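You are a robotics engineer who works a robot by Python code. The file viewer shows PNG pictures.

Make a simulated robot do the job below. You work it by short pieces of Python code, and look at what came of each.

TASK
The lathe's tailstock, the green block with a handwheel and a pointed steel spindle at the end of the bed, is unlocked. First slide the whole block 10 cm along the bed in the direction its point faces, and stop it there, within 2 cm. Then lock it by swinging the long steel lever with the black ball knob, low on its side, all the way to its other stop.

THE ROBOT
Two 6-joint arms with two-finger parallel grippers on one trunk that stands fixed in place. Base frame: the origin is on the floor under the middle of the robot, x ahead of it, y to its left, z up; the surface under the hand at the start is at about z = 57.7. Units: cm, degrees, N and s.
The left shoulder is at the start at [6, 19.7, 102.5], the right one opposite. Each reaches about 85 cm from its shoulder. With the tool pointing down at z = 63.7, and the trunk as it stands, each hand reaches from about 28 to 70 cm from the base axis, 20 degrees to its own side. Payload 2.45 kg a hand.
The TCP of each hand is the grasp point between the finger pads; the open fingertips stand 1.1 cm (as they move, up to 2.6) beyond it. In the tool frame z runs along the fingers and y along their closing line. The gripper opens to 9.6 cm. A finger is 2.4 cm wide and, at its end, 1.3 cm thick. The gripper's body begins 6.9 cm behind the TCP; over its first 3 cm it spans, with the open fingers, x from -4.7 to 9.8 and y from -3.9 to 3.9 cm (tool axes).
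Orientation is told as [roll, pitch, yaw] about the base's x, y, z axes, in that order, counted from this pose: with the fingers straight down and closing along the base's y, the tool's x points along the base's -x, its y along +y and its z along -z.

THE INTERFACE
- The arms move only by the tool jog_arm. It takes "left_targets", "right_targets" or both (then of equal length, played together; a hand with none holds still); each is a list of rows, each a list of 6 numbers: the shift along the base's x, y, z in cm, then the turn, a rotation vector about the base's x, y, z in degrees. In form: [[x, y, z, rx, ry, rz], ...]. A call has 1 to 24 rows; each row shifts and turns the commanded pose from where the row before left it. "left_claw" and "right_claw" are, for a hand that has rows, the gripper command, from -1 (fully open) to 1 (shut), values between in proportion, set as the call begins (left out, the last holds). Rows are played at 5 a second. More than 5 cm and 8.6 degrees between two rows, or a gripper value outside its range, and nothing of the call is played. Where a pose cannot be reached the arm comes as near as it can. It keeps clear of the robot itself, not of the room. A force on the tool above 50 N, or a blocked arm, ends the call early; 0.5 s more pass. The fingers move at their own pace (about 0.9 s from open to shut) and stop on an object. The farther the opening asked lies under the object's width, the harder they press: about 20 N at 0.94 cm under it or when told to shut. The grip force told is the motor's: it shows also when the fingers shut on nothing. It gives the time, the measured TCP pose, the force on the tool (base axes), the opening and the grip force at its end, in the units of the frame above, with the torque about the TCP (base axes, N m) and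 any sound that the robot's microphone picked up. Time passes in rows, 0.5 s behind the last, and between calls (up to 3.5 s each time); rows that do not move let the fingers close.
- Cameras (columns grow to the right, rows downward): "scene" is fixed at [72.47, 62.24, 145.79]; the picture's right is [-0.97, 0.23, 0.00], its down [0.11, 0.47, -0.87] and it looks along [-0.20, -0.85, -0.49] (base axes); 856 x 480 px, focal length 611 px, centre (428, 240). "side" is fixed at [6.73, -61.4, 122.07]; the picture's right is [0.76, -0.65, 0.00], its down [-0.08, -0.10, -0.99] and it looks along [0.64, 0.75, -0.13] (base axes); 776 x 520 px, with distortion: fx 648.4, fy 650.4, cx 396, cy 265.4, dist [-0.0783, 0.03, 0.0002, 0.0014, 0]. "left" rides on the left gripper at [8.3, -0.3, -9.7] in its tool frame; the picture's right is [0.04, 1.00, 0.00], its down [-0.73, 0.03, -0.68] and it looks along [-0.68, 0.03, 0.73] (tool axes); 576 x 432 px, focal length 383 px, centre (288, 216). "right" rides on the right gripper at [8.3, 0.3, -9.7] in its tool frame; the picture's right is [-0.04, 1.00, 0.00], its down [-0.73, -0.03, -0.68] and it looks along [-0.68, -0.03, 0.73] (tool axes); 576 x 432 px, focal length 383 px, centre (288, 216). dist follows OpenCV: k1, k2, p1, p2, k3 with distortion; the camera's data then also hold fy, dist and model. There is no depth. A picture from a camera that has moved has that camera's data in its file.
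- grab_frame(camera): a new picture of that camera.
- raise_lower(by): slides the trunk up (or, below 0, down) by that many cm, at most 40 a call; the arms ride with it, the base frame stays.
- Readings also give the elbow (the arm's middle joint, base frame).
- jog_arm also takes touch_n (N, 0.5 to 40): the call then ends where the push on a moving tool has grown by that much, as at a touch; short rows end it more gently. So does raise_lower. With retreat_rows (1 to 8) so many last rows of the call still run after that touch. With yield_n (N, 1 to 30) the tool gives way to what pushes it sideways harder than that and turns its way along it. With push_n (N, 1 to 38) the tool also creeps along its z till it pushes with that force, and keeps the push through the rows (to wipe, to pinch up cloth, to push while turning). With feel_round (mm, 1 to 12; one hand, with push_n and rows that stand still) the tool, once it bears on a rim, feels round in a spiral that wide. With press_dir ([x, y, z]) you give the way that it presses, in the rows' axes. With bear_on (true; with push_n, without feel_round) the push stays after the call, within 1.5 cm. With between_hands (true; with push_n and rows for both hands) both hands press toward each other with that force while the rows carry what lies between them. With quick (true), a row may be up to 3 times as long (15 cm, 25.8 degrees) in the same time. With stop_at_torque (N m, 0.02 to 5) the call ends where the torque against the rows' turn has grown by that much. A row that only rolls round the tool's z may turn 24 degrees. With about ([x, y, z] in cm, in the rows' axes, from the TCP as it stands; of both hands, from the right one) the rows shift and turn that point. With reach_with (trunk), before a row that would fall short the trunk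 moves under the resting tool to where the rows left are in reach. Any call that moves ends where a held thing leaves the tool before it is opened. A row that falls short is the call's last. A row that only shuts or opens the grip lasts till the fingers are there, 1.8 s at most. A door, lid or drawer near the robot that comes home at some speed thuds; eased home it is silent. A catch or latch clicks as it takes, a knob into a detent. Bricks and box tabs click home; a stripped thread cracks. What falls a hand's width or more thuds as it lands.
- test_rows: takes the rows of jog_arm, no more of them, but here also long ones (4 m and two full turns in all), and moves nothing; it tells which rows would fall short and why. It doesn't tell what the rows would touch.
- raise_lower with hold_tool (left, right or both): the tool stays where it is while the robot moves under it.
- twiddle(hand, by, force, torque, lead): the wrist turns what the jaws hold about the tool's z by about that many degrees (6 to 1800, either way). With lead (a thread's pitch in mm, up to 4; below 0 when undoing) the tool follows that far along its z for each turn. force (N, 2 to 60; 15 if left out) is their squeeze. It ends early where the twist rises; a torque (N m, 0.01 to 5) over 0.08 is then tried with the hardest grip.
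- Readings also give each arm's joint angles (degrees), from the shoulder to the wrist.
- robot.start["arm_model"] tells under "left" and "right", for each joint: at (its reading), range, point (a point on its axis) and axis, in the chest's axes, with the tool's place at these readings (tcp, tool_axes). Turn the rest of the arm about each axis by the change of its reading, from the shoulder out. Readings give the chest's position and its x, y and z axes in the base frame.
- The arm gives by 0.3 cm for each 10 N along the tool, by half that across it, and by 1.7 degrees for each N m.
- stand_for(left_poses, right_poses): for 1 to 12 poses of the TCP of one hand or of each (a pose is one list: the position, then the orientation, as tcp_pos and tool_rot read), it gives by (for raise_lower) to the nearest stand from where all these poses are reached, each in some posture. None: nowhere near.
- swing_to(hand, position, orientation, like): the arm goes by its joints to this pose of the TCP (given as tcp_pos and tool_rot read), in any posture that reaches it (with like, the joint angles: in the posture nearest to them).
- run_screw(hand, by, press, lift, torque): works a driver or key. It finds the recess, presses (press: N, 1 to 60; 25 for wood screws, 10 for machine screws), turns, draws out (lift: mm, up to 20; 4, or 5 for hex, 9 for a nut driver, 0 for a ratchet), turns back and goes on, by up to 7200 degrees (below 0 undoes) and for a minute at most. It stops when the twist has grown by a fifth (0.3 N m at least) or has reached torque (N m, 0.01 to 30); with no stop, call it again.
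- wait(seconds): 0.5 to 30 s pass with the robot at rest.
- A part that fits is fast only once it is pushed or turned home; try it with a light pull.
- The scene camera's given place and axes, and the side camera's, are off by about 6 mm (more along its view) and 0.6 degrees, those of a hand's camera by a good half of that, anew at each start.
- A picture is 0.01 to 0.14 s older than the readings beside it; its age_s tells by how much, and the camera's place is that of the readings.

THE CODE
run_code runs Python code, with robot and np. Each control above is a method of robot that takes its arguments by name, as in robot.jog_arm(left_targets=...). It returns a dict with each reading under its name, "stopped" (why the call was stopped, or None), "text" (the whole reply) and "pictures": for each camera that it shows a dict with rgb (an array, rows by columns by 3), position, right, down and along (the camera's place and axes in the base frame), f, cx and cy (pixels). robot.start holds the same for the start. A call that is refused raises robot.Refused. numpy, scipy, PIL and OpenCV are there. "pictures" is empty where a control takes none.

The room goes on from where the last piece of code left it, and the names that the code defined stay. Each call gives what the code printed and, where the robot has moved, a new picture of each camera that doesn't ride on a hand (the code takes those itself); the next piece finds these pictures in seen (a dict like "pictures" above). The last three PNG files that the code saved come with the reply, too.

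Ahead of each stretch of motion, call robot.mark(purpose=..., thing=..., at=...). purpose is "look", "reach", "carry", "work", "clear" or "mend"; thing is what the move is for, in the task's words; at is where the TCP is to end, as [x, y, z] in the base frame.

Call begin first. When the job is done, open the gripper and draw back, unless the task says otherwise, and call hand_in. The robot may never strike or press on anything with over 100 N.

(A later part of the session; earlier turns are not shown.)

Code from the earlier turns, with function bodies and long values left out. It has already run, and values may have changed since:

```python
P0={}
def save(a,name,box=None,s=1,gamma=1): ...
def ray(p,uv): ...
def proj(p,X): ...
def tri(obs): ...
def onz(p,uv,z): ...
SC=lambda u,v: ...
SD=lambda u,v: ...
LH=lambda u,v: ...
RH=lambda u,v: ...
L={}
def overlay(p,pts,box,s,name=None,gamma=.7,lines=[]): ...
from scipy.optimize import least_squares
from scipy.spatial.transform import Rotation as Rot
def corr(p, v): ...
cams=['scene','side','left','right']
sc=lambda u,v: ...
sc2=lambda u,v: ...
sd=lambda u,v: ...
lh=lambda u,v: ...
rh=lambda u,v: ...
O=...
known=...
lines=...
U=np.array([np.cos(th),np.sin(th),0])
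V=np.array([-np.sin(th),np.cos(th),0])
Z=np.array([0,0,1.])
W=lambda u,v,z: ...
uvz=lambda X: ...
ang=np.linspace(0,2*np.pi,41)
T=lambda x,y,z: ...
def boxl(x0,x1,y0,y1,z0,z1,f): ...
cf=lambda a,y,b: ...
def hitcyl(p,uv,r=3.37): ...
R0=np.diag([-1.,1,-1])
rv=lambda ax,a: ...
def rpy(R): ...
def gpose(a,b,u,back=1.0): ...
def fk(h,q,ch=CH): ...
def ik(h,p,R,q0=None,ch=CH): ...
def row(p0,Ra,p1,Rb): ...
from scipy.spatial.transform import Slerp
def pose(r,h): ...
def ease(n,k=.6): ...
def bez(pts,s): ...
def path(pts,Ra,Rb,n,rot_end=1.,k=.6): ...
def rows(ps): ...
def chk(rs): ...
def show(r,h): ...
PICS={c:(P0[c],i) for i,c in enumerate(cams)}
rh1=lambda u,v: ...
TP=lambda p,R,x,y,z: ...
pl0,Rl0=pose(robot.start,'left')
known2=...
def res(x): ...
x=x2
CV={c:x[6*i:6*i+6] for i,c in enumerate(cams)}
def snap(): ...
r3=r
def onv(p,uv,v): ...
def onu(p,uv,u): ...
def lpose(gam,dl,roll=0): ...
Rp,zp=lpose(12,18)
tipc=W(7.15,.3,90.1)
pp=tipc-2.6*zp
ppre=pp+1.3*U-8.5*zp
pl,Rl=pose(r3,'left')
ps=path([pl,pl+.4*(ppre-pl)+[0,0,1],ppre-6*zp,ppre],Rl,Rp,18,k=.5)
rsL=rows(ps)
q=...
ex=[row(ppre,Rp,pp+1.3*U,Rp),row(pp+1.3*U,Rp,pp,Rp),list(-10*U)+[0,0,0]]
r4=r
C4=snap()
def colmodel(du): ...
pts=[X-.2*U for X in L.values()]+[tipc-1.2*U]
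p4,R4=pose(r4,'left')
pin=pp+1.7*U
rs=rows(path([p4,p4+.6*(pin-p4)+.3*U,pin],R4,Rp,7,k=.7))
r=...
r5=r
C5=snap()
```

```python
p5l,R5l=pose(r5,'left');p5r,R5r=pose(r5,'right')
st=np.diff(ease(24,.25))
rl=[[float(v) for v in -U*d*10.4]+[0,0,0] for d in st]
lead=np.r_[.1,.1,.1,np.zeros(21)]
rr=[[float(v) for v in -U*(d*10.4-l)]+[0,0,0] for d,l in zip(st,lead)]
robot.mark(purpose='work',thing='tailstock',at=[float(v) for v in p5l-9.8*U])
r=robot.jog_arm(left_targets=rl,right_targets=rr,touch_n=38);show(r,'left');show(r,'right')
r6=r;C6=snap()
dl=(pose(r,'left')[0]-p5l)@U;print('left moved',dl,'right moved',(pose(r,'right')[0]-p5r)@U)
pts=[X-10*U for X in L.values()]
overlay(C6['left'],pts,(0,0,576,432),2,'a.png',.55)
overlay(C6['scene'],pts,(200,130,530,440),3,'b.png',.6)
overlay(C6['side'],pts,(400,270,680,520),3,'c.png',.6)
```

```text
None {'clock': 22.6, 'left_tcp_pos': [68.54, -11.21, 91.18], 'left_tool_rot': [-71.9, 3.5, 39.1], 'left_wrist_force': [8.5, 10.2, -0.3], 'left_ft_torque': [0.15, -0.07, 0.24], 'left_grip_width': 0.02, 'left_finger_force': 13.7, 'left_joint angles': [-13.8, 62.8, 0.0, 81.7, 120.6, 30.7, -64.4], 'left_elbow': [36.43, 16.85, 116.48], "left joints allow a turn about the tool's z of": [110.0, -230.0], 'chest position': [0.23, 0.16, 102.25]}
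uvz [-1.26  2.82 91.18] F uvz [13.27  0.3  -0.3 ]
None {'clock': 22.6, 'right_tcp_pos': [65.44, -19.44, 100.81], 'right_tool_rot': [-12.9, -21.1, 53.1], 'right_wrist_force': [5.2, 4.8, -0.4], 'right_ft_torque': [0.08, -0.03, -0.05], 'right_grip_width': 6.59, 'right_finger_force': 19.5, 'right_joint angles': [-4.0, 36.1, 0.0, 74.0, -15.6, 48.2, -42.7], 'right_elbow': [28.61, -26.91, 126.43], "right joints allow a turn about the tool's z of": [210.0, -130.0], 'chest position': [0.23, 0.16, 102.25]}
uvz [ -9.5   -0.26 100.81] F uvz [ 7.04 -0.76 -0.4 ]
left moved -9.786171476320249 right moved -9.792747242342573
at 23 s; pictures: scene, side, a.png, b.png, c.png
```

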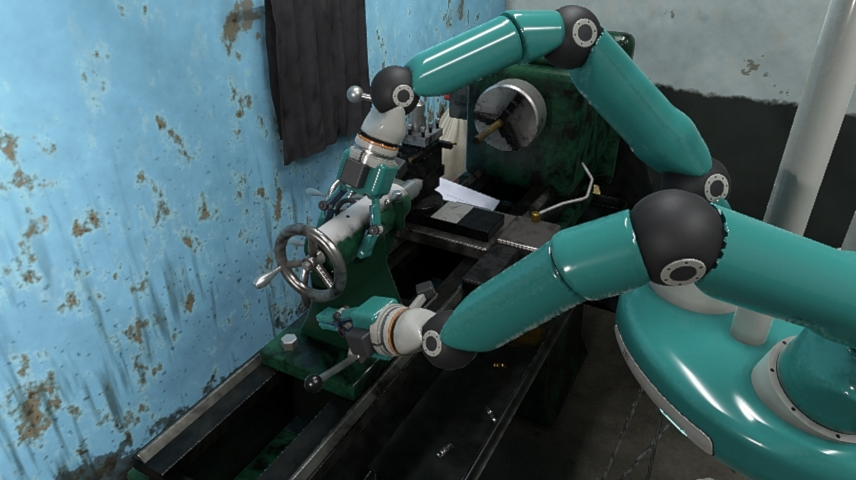

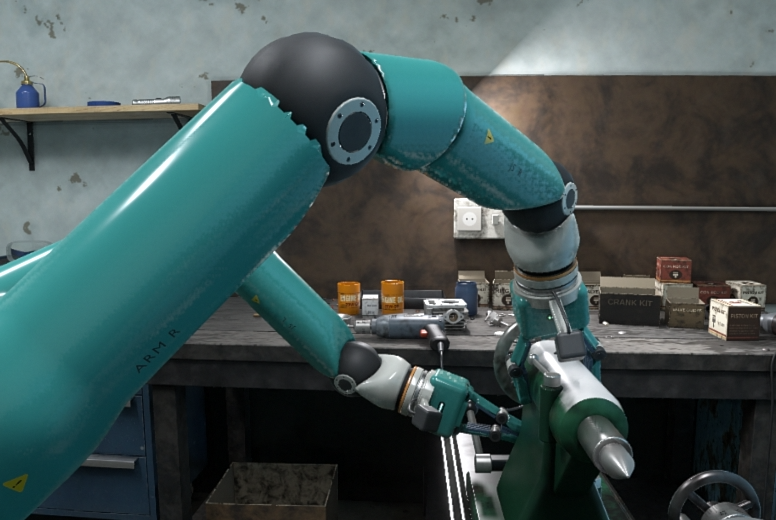

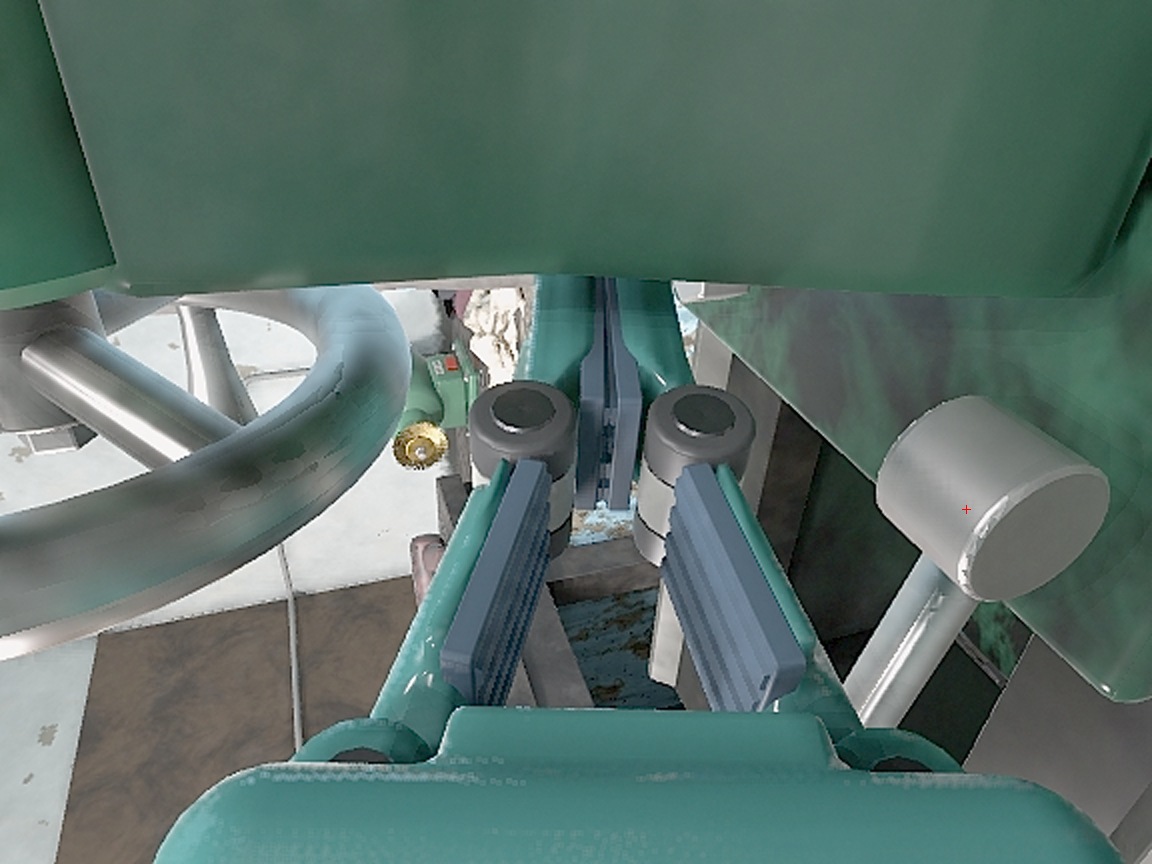

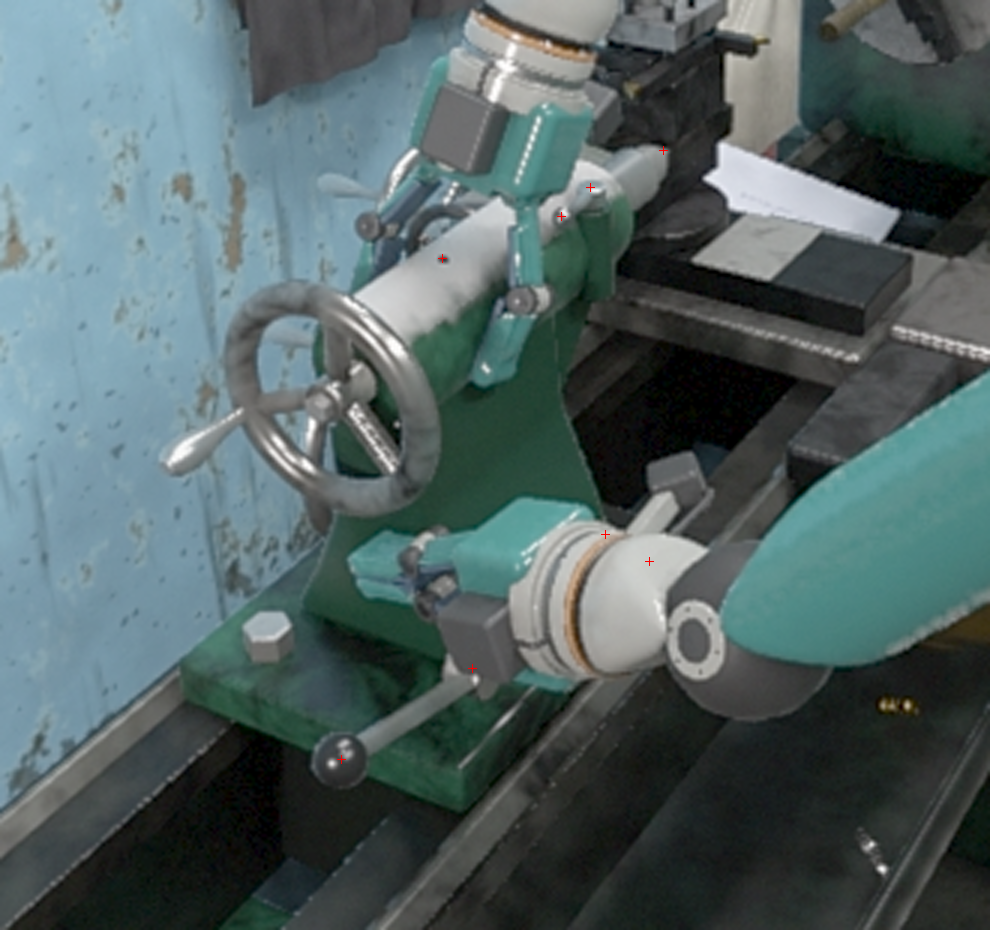

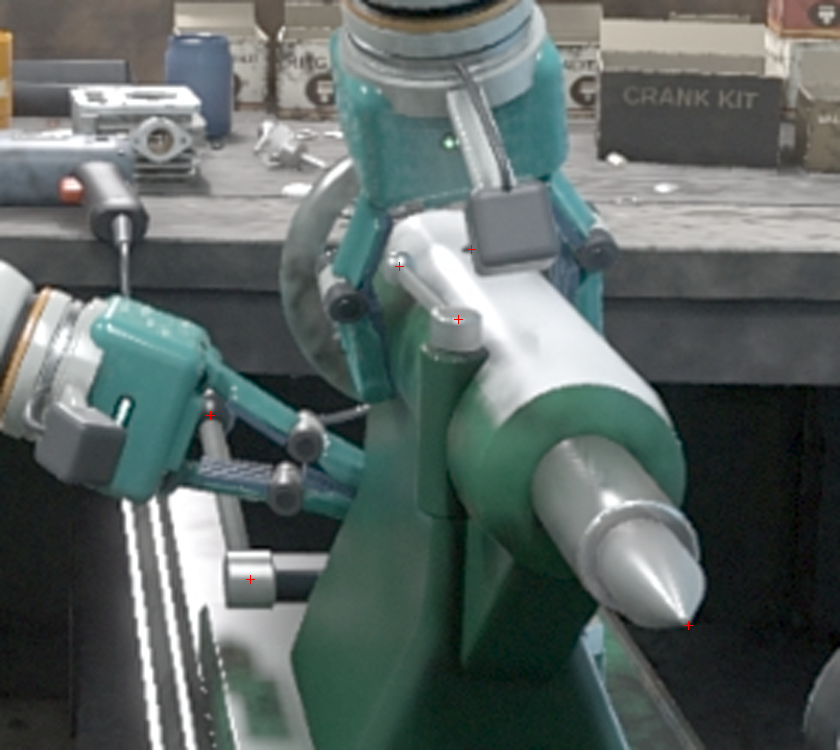

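```python
def uncorr(q,v):
    B2=np.array([q['right'],q['down'],q['along']]).T
    B=B2@Rot.from_rotvec(np.radians(v[3:6])).as_matrix().T
    p=dict(q);p['position']=q['position']-B@v[:3];p['right'],p['down'],p['along']=B.T;return p
for nm,Cx in[('4',C4),('5',C5),('6',C6)]: PICS['left'+nm]=(uncorr(Cx['left'],CV['left']),2)
PICS['scene6']=(P0['scene'],0);PICS['side6']=(P0['side'],1)
SH={'left4':-.2,'left5':-.2}
O2={k:list(v) for k,v in O.items() if k!='hub'}
O2['ball']+=[('left4',(660/2,611/2)),('scene6',(200+340/3,130+760/3))]
O2['hole']+=[('scene6',(200+442/3,130+259/3))]
O2['face']=[sc(766,953),sd(234,614),('left4',(866/2,217/2)),('left5',(1039/2,526/2)),('left6',(1034/2,531/2)),('side6',(400+225/3,270+579/3))]
p4l,R4l=pose(r4,'left')
known3=[('left4',(605/2,246/2),TP(p4l,R4l,1.2,0,2.6)),('left',(630/4,556/4),TP(pl0,Rl0,1.2,-4.8,1.1)),('left',(683/4,785/4),TP(pl0,Rl0,-1.2,-4.8,1.1)),
 ('left',(668/1.5,222/1.5),TP(pl0,Rl0,1.2,4.8,1.1)),('left',(639/1.5,303/1.5),TP(pl0,Rl0,-1.2,4.8,1.1))]
n2=list(O2)
def res2(x):
    C={c:corr(p,x[6*i:6*i+6]) for c,(p,i) in PICS.items()}
    d=np.array([np.cos(np.radians(x[24])),np.sin(np.radians(x[24])),0]);r=[]
    for i,c in enumerate(cams):
        s=.4 if i<2 else .22
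        r+=list(x[6*i:6*i+6]/np.array([s,s,s*1.5,s,s,s]))
    for j,n in enumerate(n2):
        X=x[26+3*j:29+3*j]
        for c,uv in O2[n]:
            sh=x[25] if c.endswith('6') else SH.get(c,0)
            sg=5 if c in('left5','left6') else 2.5 if c in('left4','right1') else 1.5 if 'corner' in n else .6
            r+=list((proj(C[c],X+sh*d)-uv)/sg)
    for c,uv,X in known: r+=list((proj(C[c],X)-uv)/.8)
    for c,uv,X in known2+known3: r+=list((proj(C[c],X)-uv)/3)
    for (c,a),(c,b) in lines:
        n=np.cross(ray(C[c],a)[1],ray(C[c],b)[1]);n/=np.linalg.norm(n);r.append(n@d/.01)
    return np.array(r)
L['face']=L['hub']+V
s=least_squares(res2,np.r_[x[:25],-10,np.concatenate([L[n] for n in n2])],loss='soft_l1');x3=s.x
print(s.cost,x3[:24].reshape(4,6),x3[24:26]);print(res2(x3)[24:])
L2={n:x3[26+3*j:29+3*j] for j,n in enumerate(n2)}
for n in n2: print(n,uvz(L2[n]))
q=r6['left_joint angles']
for phi,ro in[(17,17),(45,38),(75,60),(90,70),(107,78)]:
    R,z=lpose(0,0,ro);p=W(9.2-10+11.5*np.cos(np.radians(phi)),9.1,86.3+11.5*np.sin(np.radians(phi)))
    q,e=ik('left',p,R,q);print(phi,q,round(e,2))
```

```text
24.167595795474007 [[ 0.58  0.32  0.53 -0.48  0.15 -0.14]
 [-0.04  0.39  0.1   0.12 -0.44  0.09]
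 [-0.28  0.42  0.02 -0.3  -0.14  0.08]
 [ 0.31  0.18  0.35 -0.43 -0.33  0.15]] [48.7  -9.87]
[ 0.06  0.22  0.1  -0.36 -0.53  0.45  0.32 -0.91  1.35  0.61 -0.07 -0.14
 -0.47 -0.08 -0.52 -0.22 -0.1   0.08  0.14 -0.77 -0.05 -0.09 -0.    0.
 -0.    0.   -0.16 -0.68 -0.9   1.38 -0.14  0.71  0.14  1.28 -0.04 -0.69
 -0.66  0.1   0.2   0.08 -0.03  0.15  0.37 -0.28  0.1  -0.05  0.01 -0.37
 -0.33 -2.   -0.07  0.39  0.23 -0.09  0.38 -0.05  0.85 -0.33  0.16  0.49
  0.13  0.45 -0.24  1.55 -0.12  0.19  0.76  0.01  0.44  0.14 -0.56  0.63
 -0.14 -0.64  0.42  0.22  0.62  0.32 -0.27 -0.09  0.24 -0.17  0.51 -0.21
 -1.55 -1.18  0.55 -0.09  0.24 -0.66 -0.1   0.03 -0.32 -0.11 -1.03 -0.1
  1.11 -0.11  2.17 -0.67 -0.57 -0.39 -1.3   0.19  0.41]
ball [20.03  7.48 89.86]
hole [ -0.04   0.01 103.27]
tip [-23.61  -0.28  99.78]
qtop [-10.     2.7  103.66]
qball [ -5.4    3.68 104.12]
basecorner [-6.13  8.3  83.45]
bodycorner [-6.56  5.22 83.93]
face [ 9.03  7.73 86.41]
17 [   1.15   66.52    0.     85.33  130.84   56.72 -100.87] 0.0
45 [  -3.29   59.32    0.     93.25  136.07   55.72 -124.21] 0.0
75 [  -9.62   54.58    0.    101.74  144.79   56.87 -151.61] 0.0
90 [ -13.04   53.95    0.    105.34  149.65   58.65 -164.78] 0.0
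107 [ -15.75   54.59    0.    107.3   151.21   60.02 -172.  ] 1.04
at 23 s; pictures: none, as the robot has not moved
```

```python
CVn={c:x3[6*i:6*i+6] for i,c in enumerate(cams)};CV=CVn
ball=L2['ball']-9.9*U;piv=L2['face']-9.9*U
p6,R6=pose(r6,'left')
Rb,zb=lpose(0,0,15)
bg=ball+1.5*V          # ball centre about 1 cm inside the fingertips
bpre=bg+4.2*V
mid=p6+2.6*U-8.3*zp
Rm=Slerp([0,1],Rot.concatenate([R6,Rb]))(.15)
psA=path([p6+(-.5*U),p6+1.6*U-.5*zp,p6+1.2*U-5*zp,mid],R6,Rm,7,k=.4)   # commanded pose leads the measured by about 0.5 cm
psB=path([mid,mid+2.5*U+2*V-.5*Z,bpre+1*V-1*U,bpre],Rm,Rb,7,k=.4)
for p,R in psA+psB: print(uvz(p),uvz(TP(p,R,0,0,2.6)))
ra,rb=rows(psA),rows(psB);chk(ra);chk(rb)
t=robot.test_rows(left_targets=ra+rb+[row(bpre,Rb,bg,Rb)])['text'];print(t)
if t.startswith('every row'):
    robot.mark(purpose='reach',thing='lever with the black ball knob',at=[float(v) for v in bg])
    r=robot.jog_arm(left_targets=ra);show(r,'left')
    if r['stopped'] is None:
        pm,Rmm=pose(r,'left')
        rb=rows(path([pm,pm+2.5*U+2*V-.5*Z,bpre+1*V-1*U,bpre],Rmm,Rb,7,k=.4))
        r=robot.jog_arm(left_targets=rb,left_claw=-.15);show(r,'left');show(r,'right')
    r7=r;C7=snap()
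    pts=[ball,piv]
    overlay(C7['left'],pts,(0,0,576,432),2,'a.png',.55)
    overlay(C7['scene'],pts,(200,170,530,480),3,'b.png',.6)
    overlay(C7['side'],pts,(360,270,640,520),3,'c.png',.6)
```

```text
[-1.76  2.82 91.18] [-2.23  0.39 90.37]
[-1.1   3.09 91.27] [-1.56  0.66 90.48]
[-0.38  3.79 91.5 ] [-0.82  1.35 90.72]
[ 0.33  4.97 91.9 ] [-0.11  2.52 91.13]
[ 1.    6.49 92.4 ] [ 0.58  4.03 91.66]
[ 1.68  8.1  92.93] [ 1.28  5.63 92.21]
[ 2.37  9.51 93.4 ] [ 1.97  7.04 92.69]
[ 2.98 10.54 93.74] [ 2.6   8.06 93.05]
[ 2.98 10.54 93.74] [ 2.6   8.06 93.05]
[ 3.83 11.17 93.49] [ 3.49  8.67 92.86]
[ 5.02 11.94 92.92] [ 4.74  9.41 92.39]
[ 6.41 12.68 92.08] [ 6.21 10.12 91.66]
[ 7.79 13.23 91.16] [ 7.65 10.65 90.85]
[ 8.94 13.47 90.4 ] [ 8.86 10.88 90.21]
[ 9.72 13.42 89.97] [ 9.68 10.82 89.89]
[10.13 13.18 89.86] [10.13 10.58 89.86]
max step 1.823211884259562 0.6902539498144838
max step 1.7879948030788075 3.911439048948776
every row is in reach
None {'clock': 25.2, 'left_tcp_pos': [65.72, -3.18, 93.46], 'left_tool_rot': [-74.4, 0.6, 39.3], 'left_wrist_force': [0.5, -0.6, -0.9], 'left_ft_torque': [-0.01, 0.0, 0.02], 'left_grip_width': 0.02, 'left_finger_force': 16.3, 'left_joint angles': [-6.3, 52.1, 0.0, 96.9, 120.1, 38.5, -72.7], 'left_elbow': [34.54, 22.94, 120.45], "left joints allow a turn about the tool's z of": [100.0, -240.0], 'chest position': [0.1, 0.09, 102.26]}
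uvz [ 2.94 10.22 93.46] F uvz [-0.12 -0.77 -0.9 ]
None {'clock': 27.0, 'left_tcp_pos': [68.02, 4.19, 89.81], 'left_tool_rot': [-90.2, -14.9, 49.0], 'left_wrist_force': [-0.1, 0.4, 0.1], 'left_ft_torque': [0.03, 0.01, -0.01], 'left_grip_width': 5.48, 'left_finger_force': 0.0, 'left_joint angles': [4.2, 61.5, 0.0, 95.9, 130.2, 61.4, -102.8], 'left_elbow': [37.29, 26.28, 113.68], "left joints allow a turn about the tool's z of": [70.0, -270.0], 'chest position': [0.1, 0.09, 102.26]}
uvz [10.   13.34 89.81] F uvz [0.24 0.34 0.1 ]
None {'clock': 27.0, 'right_tcp_pos': [65.33, -19.34, 100.8], 'right_tool_rot': [-13.0, -21.1, 53.4], 'right_wrist_force': [6.1, 7.7, 0.4], 'right_ft_torque': [-0.33, -0.54, -0.3], 'right_grip_width': 6.59, 'right_finger_force': 19.8, 'right_joint angles': [-4.0, 36.1, 0.0, 73.9, -15.4, 48.3, -43.0], 'right_elbow': [28.22, -26.8, 126.07], 'chest position': [0.1, 0.09, 102.26]}
uvz [ -9.49  -0.11 100.8 ] F uvz [9.81 0.47 0.4 ]
at 27 s; pictures: scene, side, a.png, b.png, c.png
```

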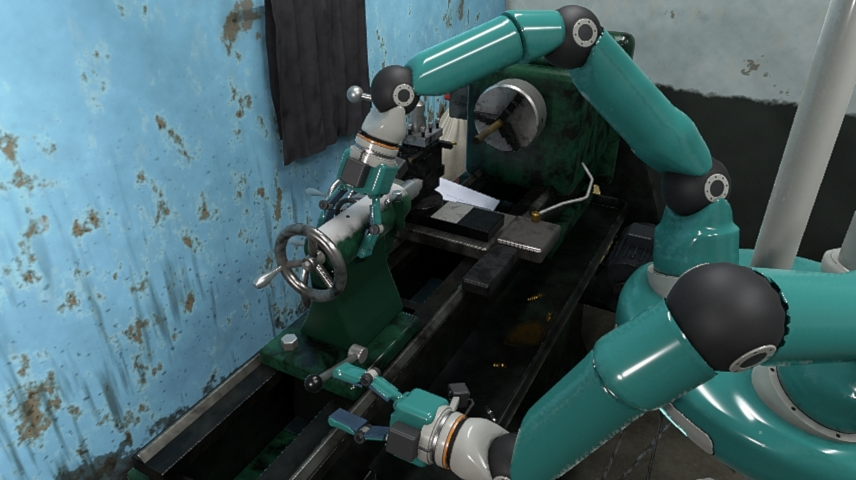

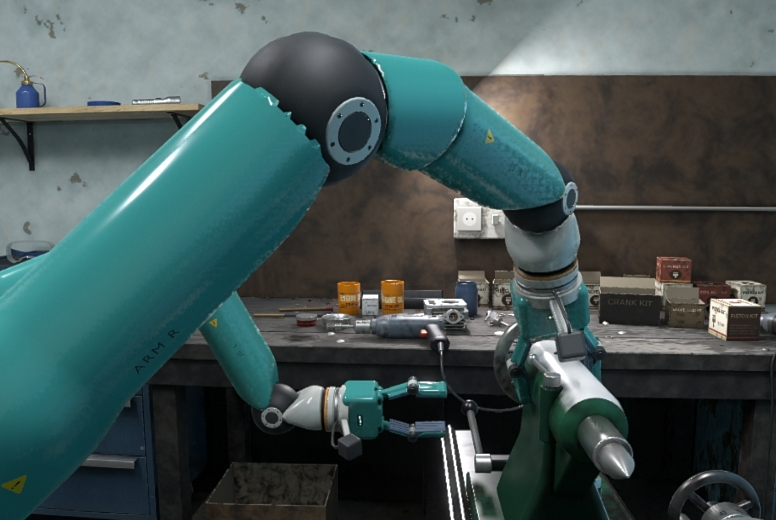

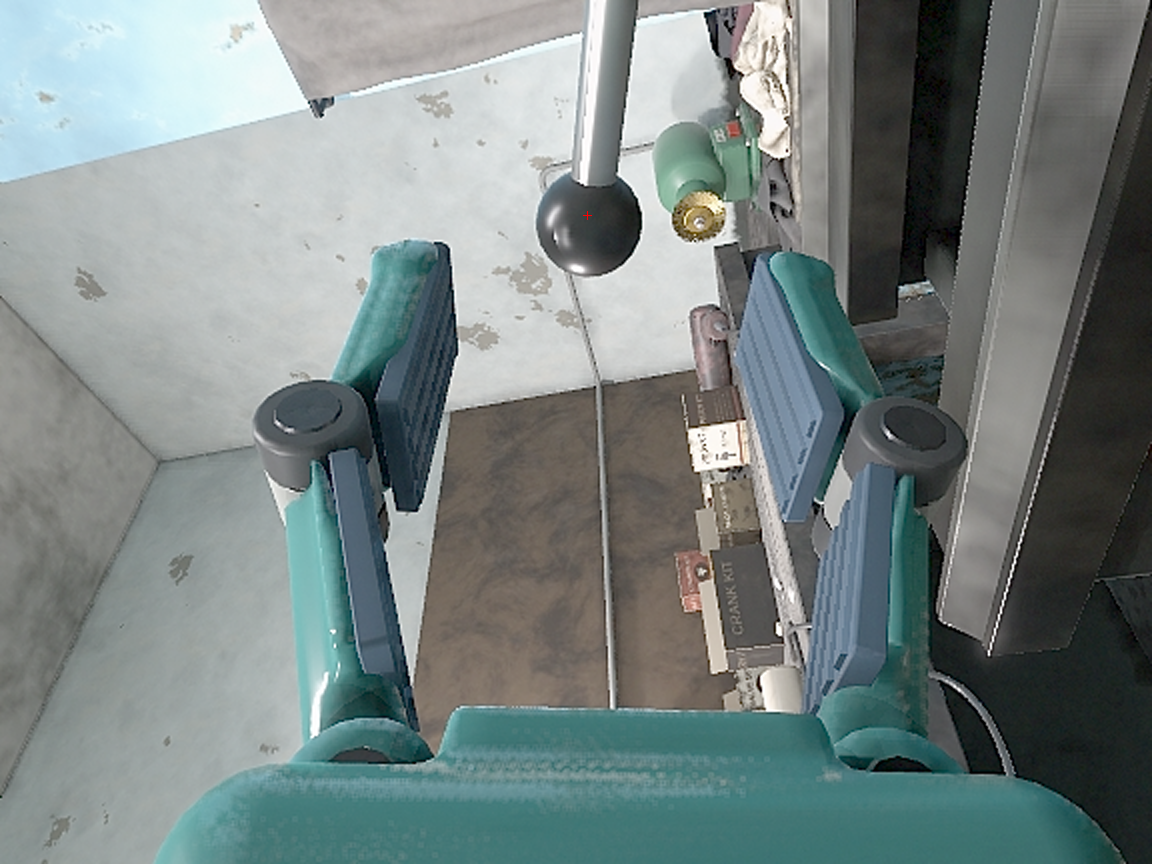

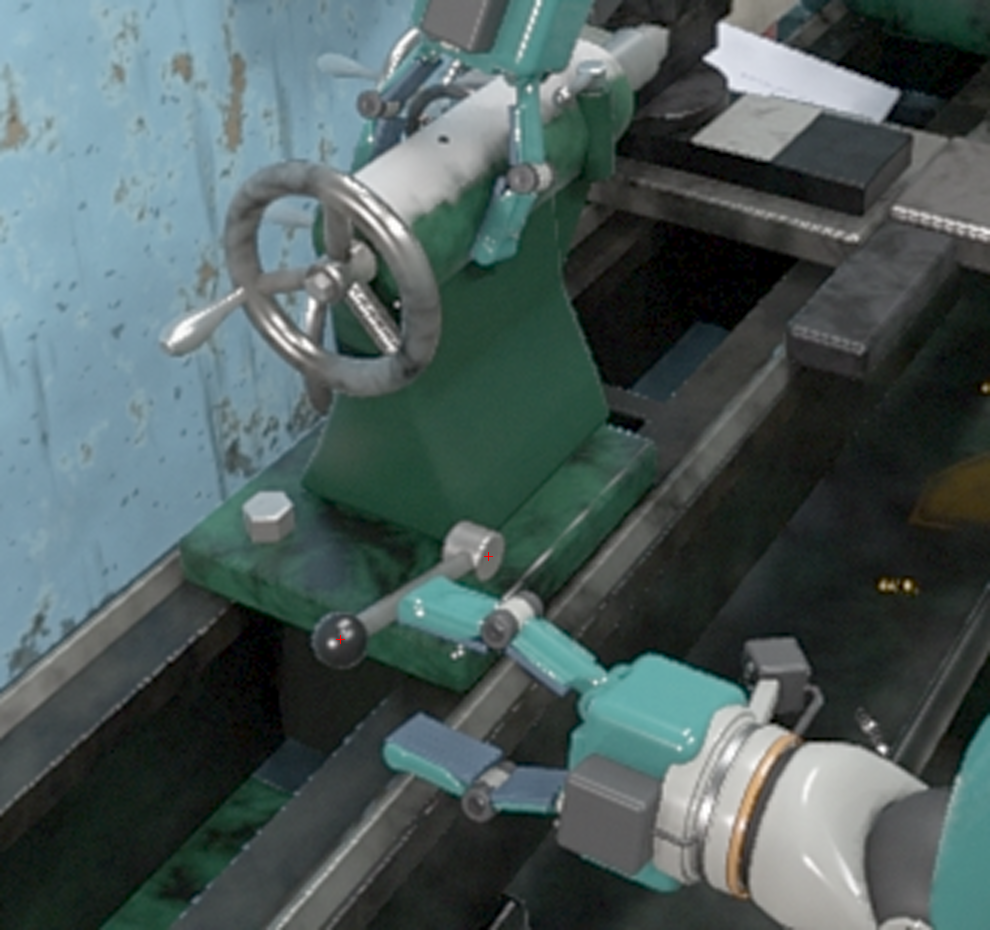

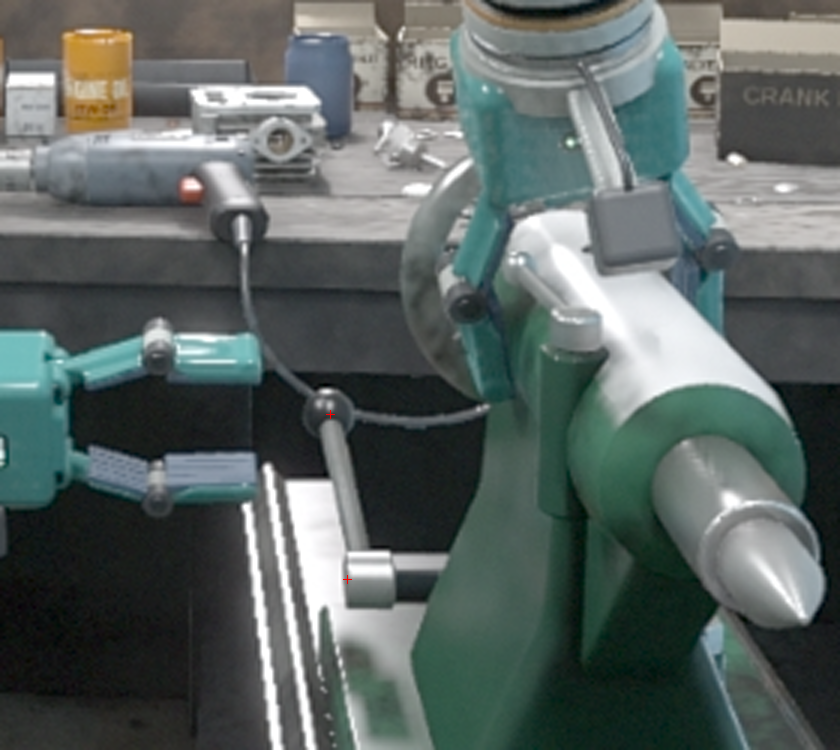

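```python
p7,R7=pose(r7,'left')
X,e=tri([(C7['left'],(589/2,223/2)),(C7['side'],(360+328/3,270+412/3)),(C7['scene'],(200+340/3,170+640/3))]);print(uvz(X),e)
ft=[TP(p7,R7,sx*1.2,sy*2.74,2.35) for sx in(-1,1) for sy in(-1,1)]
overlay(C7['side'],ft+[X],(390,365,510,480),8,'a.png',.6)
overlay(C7['scene'],ft+[X],(290,335,410,450),8,'b.png',.6)
```

```text
[10.24  7.57 89.89] [array([-1.12, -0.34]), array([-0.07,  0.17]), array([-0.14,  0.27])]
at 27 s; pictures: a.png, b.png
```

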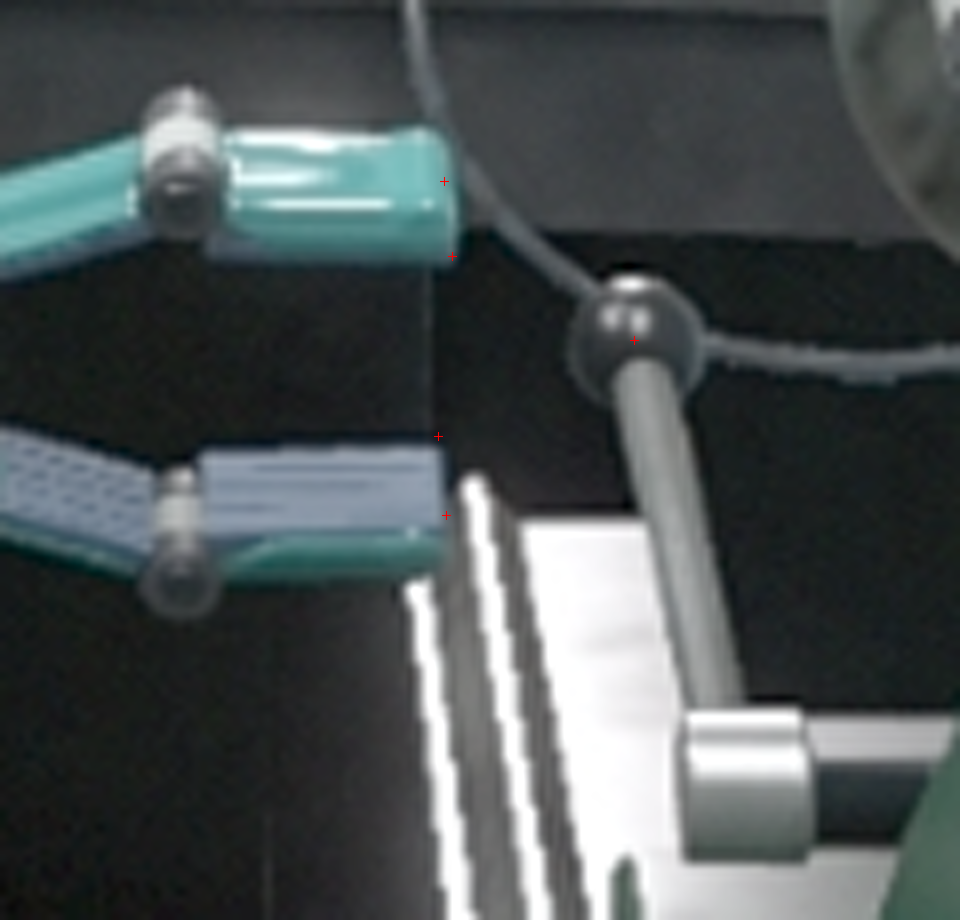

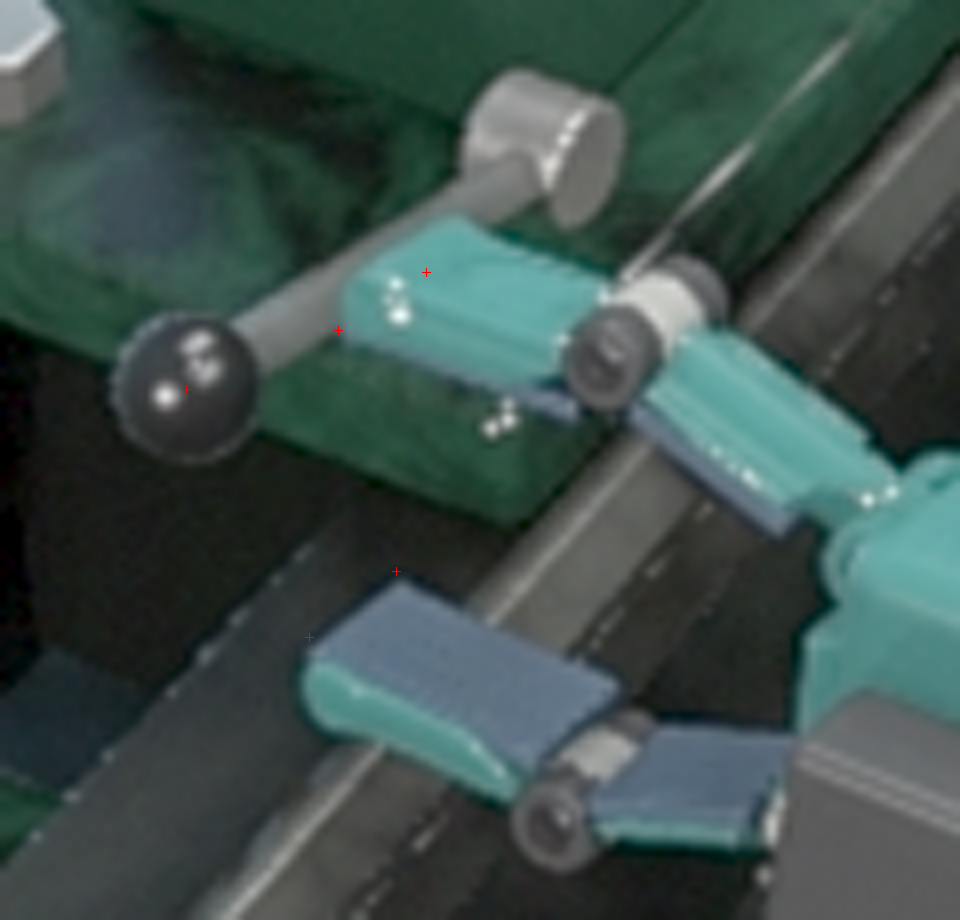

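```python
ball=X.copy();bg=ball+1.5*V+.1*Z
robot.mark(purpose='reach',thing='lever with the black ball knob',at=[float(v) for v in bg])
r=robot.jog_arm(left_targets=rows(path([p7,bg],R7,Rb,5,k=.7)));show(r,'left')
r=robot.jog_arm(left_targets=[[0]*6],left_claw=1);show(r,'left');r8=r
p8,R8=pose(r8,'left')
pu,_,pz=uvz(piv);pu+=.05;pz+=.1
bu,bv,bz=uvz(bg);RAD=np.hypot(bu-pu,bz-pz);phi0=np.degrees(np.arctan2(bz-pz,bu-pu));print(RAD,phi0)
def arc(phi):
    ro=15+(phi-phi0)*.72
    return W(pu+RAD*np.cos(np.radians(phi)),bv,pz+RAD*np.sin(np.radians(phi))),lpose(0,0,ro)[0]
def lev(r):
    u,v,z=uvz(pose(r,'left')[0]);f=np.array([U,V,Z])@np.array(r['left_wrist_force']);a=np.arctan2(z-pz,u-pu)
    print('phi',np.degrees(a),'rad',np.hypot(u-pu,z-pz),'Ft',-f[0]*np.sin(a)+f[2]*np.cos(a),'Fr',f[0]*np.cos(a)+f[2]*np.sin(a),'Fv',f[1]);return np.degrees(a)
if 2<r['left_grip_width']<2.9:
    robot.mark(purpose='work',thing='lever with the black ball knob',at=[float(v) for v in arc(90)[0]])
    r=robot.jog_arm(left_targets=rows([arc(a) for a in phi0+np.array([0,1,2.5,4.5,7,9.5,12,14.5,17,19.5,22])]),touch_n=15);show(r,'left');lev(r);print(r['text'])
r9=r;C9=snap()
overlay(C9['left'],[],(0,0,576,432),2,'a.png',.55)
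overlay(C9['scene'],[piv],(200,170,530,480),3,'b.png',.6)
overlay(C9['side'],[piv],(360,270,640,520),3,'c.png',.6)
```

```text
None {'clock': 28.5, 'left_tcp_pos': [71.48, 1.63, 90.05], 'left_tool_rot': [-89.8, -15.2, 48.9], 'left_wrist_force': [0.1, 0.4, 0.7], 'left_ft_torque': [-0.01, 0.06, 0.03], 'left_grip_width': 5.48, 'left_finger_force': 0.2, 'left_joint angles': [0.8, 65.2, 0.0, 86.3, 131.1, 56.2, -99.0], 'left_elbow': [38.12, 23.78, 112.54], "left joints allow a turn about the tool's z of": [70.0, -270.0], 'chest position': [0.08, 0.09, 102.26]}
uvz [10.35  9.05 90.05] F uvz [0.37 0.19 0.7 ]
None {'clock': 29.4, 'left_tcp_pos': [71.42, 1.54, 90.12], 'left_tool_rot': [-90.1, -15.0, 49.0], 'left_wrist_force': [-1.2, -0.1, 1.2], 'left_mean force': [-0.17, 0.07, 0.02], 'left_ft_torque': [0.09, 0.17, 0.02], 'left_grip_width': 2.35, 'left_finger_force': 19.6, 'left_joint angles': [0.8, 65.5, 0.0, 86.1, 131.2, 56.5, -99.0], 'left_elbow': [38.0, 23.84, 112.18], "left joints allow a turn about the tool's z of": [70.0, -270.0], 'chest position': [0.08, 0.09, 102.26]}
uvz [10.24  9.03 90.12] F uvz [-0.86  0.84  1.2 ]
11.597427626529306 17.493910899724742
None {'clock': 31.9, 'left_tcp_pos': [70.11, -0.03, 93.94], 'left_tool_rot': [-89.7, -31.3, 49.1], 'left_wrist_force': [3.9, 2.0, -2.3], 'left_ft_torque': [0.21, 0.01, 0.09], 'left_grip_width': 2.35, 'left_finger_force': 19.9, 'left_joint angles': [-2.6, 59.5, 0.0, 92.4, 135.4, 55.2, -117.0], 'left_elbow': [36.52, 23.08, 116.18], "left joints allow a turn about the tool's z of": [50.0, -290.0], 'chest position': [0.1, 0.09, 102.26]}
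uvz [ 8.2   8.99 93.94] F uvz [ 4.07 -1.62 -2.3 ]
phi 39.5084549058039 rad 11.682918468385605 Ft -4.364664798255099 Fr 1.6779098211684995 Fv -1.6230587884913694
clock: 31.9
left_tcp_pos: [70.11, -0.03, 93.94]
left_tool_rot: [-89.7, -31.3, 49.1]
left_wrist_force: [3.9, 2.0, -2.3]
left_ft_torque: [0.21, 0.01, 0.09]
left_grip_width: 2.35
left_finger_force: 19.9
left_joint angles: [-2.6, 59.5, 0.0, 92.4, 135.4, 55.2, -117.0]
left_elbow: [36.52, 23.08, 116.18]
right_tcp_pos: [65.26, -19.45, 100.91]
right_tool_rot: [-13.1, -21.0, 53.4]
right_wrist_force: [2.5, 5.8, 0.0]
right_ft_torque: [-0.4, -0.58, -0.34]
right_grip_width: 6.59
right_finger_force: 19.8
right_joint angles: [-4.0, 35.9, 0.0, 74.1, -15.5, 48.3, -42.9]
right_elbow: [28.6, -26.56, 126.35]
left joints allow a turn about the tool's z of: [50.0, -290.0]
trunk travel left (down, up): [-50.0, 9.0]
chest position: [0.1, 0.09, 102.26]
chest axes: [[1.0, 0.0, -0.0017], [-0.0001, 1.0, -0.0008], [0.0017, 0.0008, 1.0]]
at 32 s; pictures: scene, side, a.png, b.png, c.png
```

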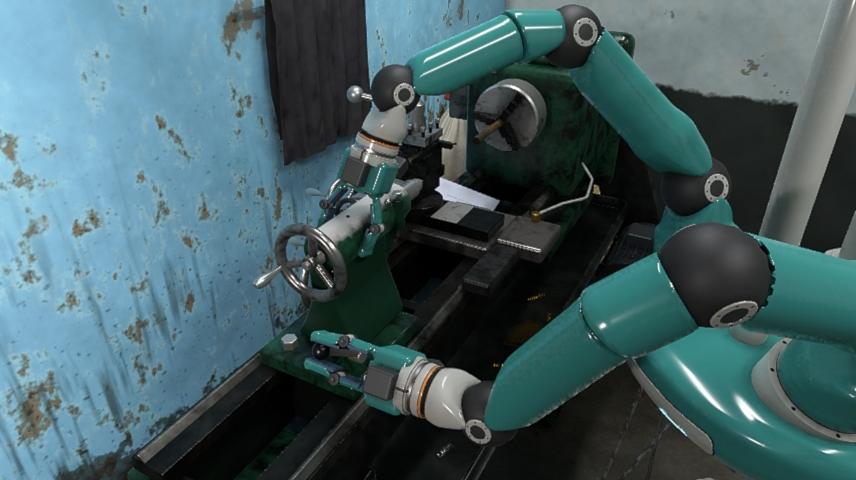

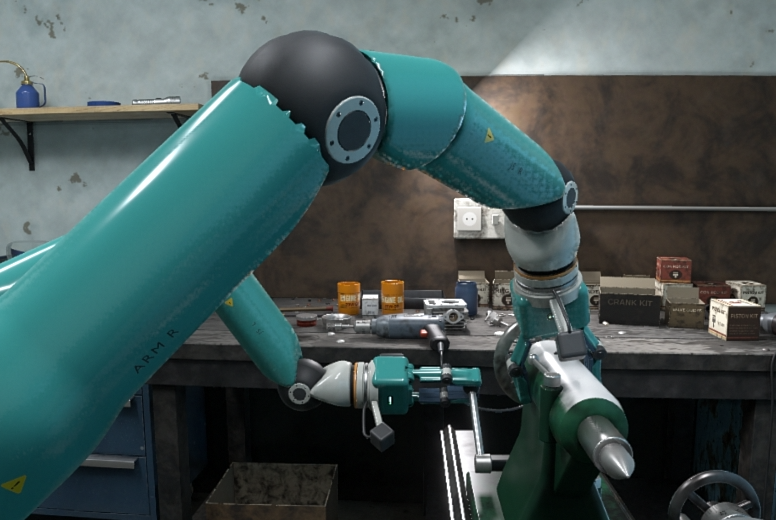

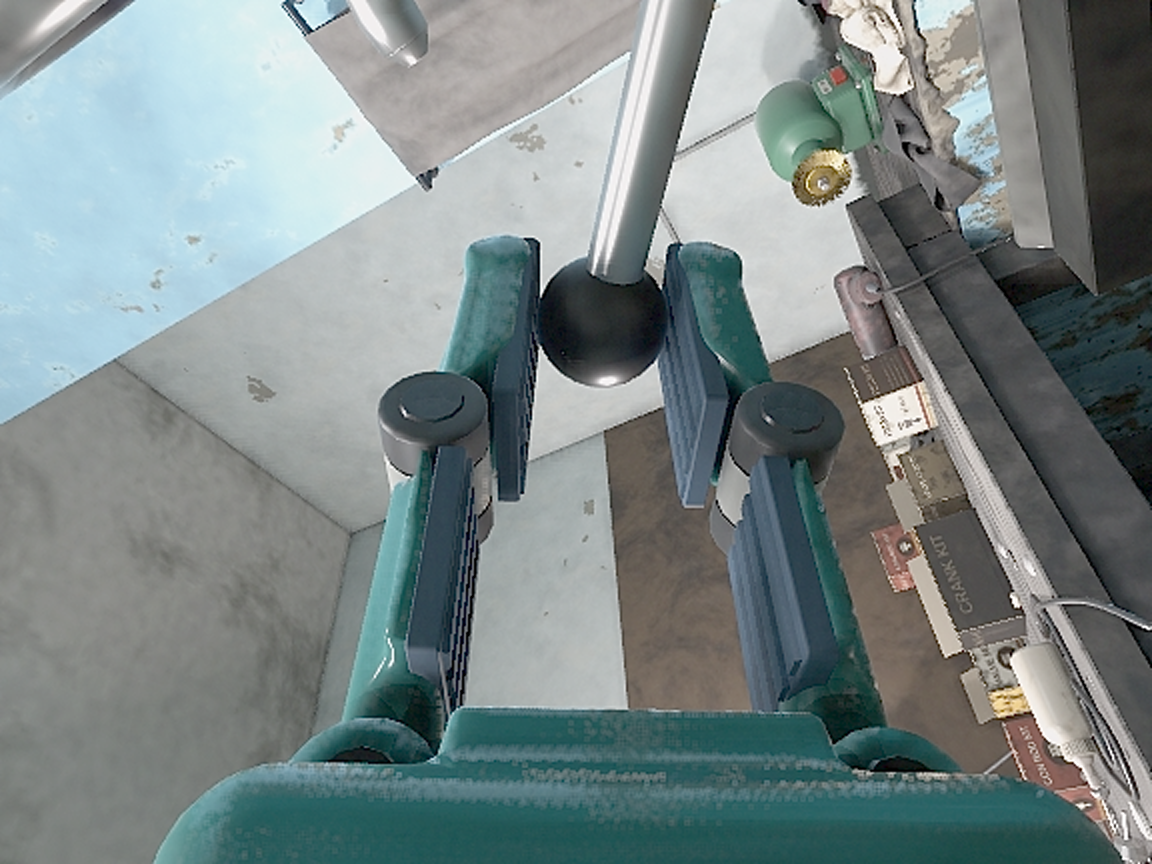

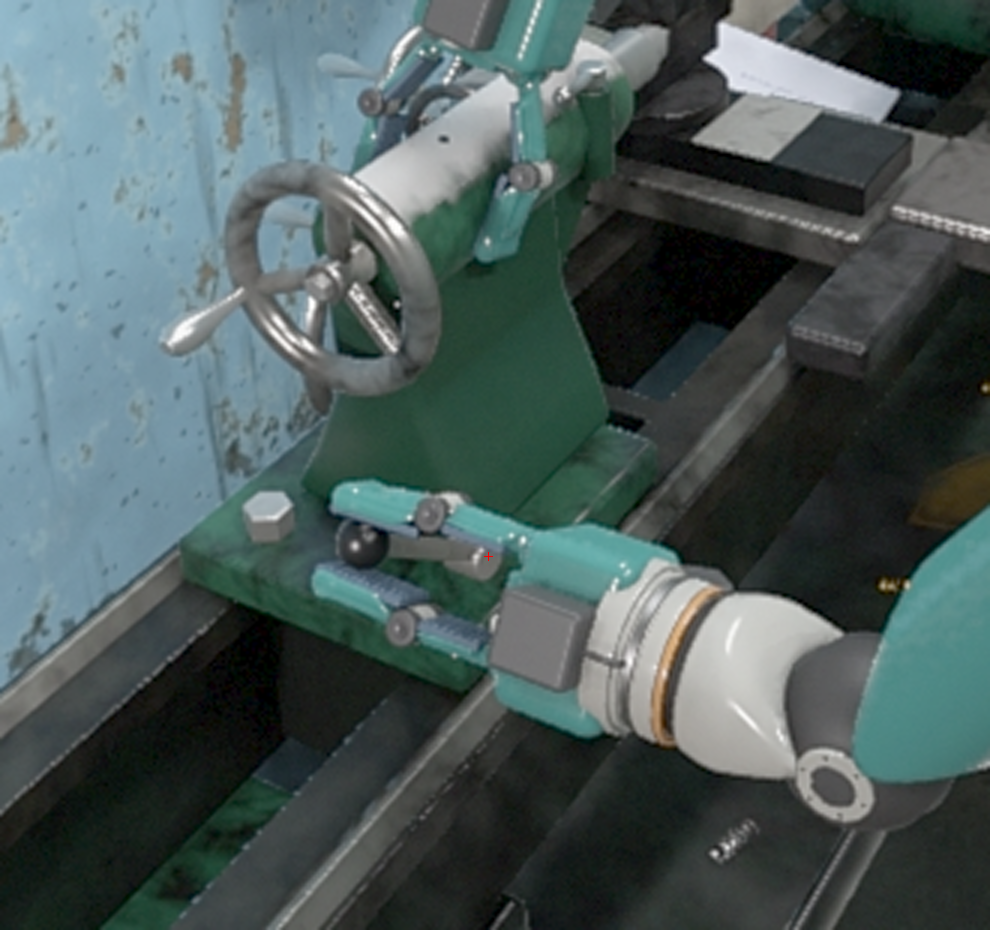

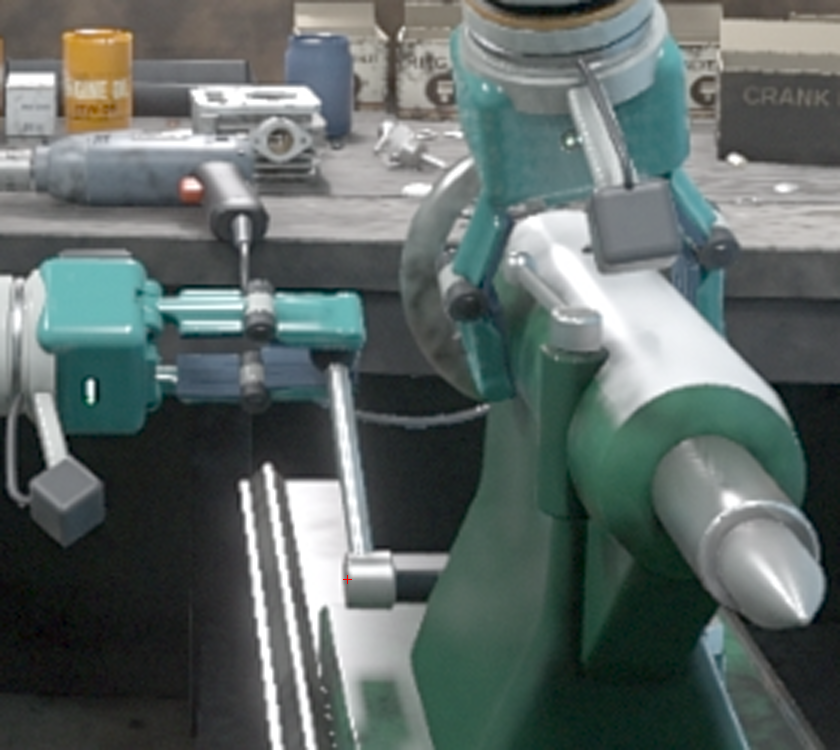

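```python
angs=np.linspace(phi0+22,99.5,25)
rs=rows([arc(a) for a in angs]);print(robot.test_rows(left_targets=rs)['text'])
r=robot.jog_arm(left_targets=rs,touch_n=18);show(r,'left');lev(r);print(r['text'])
r10=r;C10=snap()
overlay(C10['left'],[],(0,0,576,432),2,'a.png',.55)
overlay(C10['scene'],[piv],(200,170,530,480),3,'b.png',.6)
overlay(C10['side'],[piv],(360,270,640,520),3,'c.png',.6)
```

```text
every row is in reach
stopped in row 14 (left hand): the force on the tool changed by as much as was asked; the commanded pose now lies on the row's line, as far along as the tool got {'clock': 35.2, 'left_tcp_pos': [67.38, -3.08, 97.16], 'left_tool_rot': [-89.4, -52.6, 49.8], 'left_wrist_force': [0.5, 0.2, -0.6], 'left_ft_torque': [0.18, -0.01, 0.08], 'left_grip_width': 2.35, 'left_finger_force': 20.1, 'left_joint angles': [-8.3, 54.4, 0.0, 100.3, 144.1, 55.6, -143.3], 'left_elbow': [35.3, 21.2, 119.38], "left joints allow a turn about the tool's z of": [30.0, -310.0], 'chest position': [0.08, 0.04, 102.27]}
uvz [ 4.1   9.04 97.16] F uvz [ 0.48 -0.25 -0.6 ]
phi 65.20651250271553 rad 11.734176116529538 Ft -0.6868804857152039 Fr -0.3436316186244577 Fv -0.24517852480423488
clock: 35.2
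left_tcp_pos: [67.38, -3.08, 97.16]
left_tool_rot: [-89.4, -52.6, 49.8]
left_wrist_force: [0.5, 0.2, -0.6]
left_ft_torque: [0.18, -0.01, 0.08]
left_grip_width: 2.35
left_finger_force: 20.1
left_joint angles: [-8.3, 54.4, 0.0, 100.3, 144.1, 55.6, -143.3]
left_elbow: [35.3, 21.2, 119.38]
right_tcp_pos: [65.25, -19.47, 100.92]
right_tool_rot: [-13.0, -20.9, 53.5]
right_wrist_force: [3.4, 3.4, -1.8]
right_ft_torque: [0.07, -0.03, 0.19]
right_grip_width: 6.59
right_finger_force: 19.1
right_joint angles: [-4.0, 36.0, 0.0, 73.8, -15.7, 48.6, -42.8]
right_elbow: [28.47, -26.63, 126.3]
left joints allow a turn about the tool's z of: [30.0, -310.0]
trunk travel left (down, up): [-50.0, 9.0]
chest position: [0.08, 0.04, 102.27]
chest axes: [[1.0, 0.0, -0.0015], [0.0, 1.0, -0.0002], [0.0015, 0.0002, 1.0]]
stopped in row 14 (left hand): the force on the tool changed by as much as was asked; the commanded pose now lies on the row's line, as far along as the tool got
at 35 s; pictures: scene, side, a.png, b.png, c.png
```

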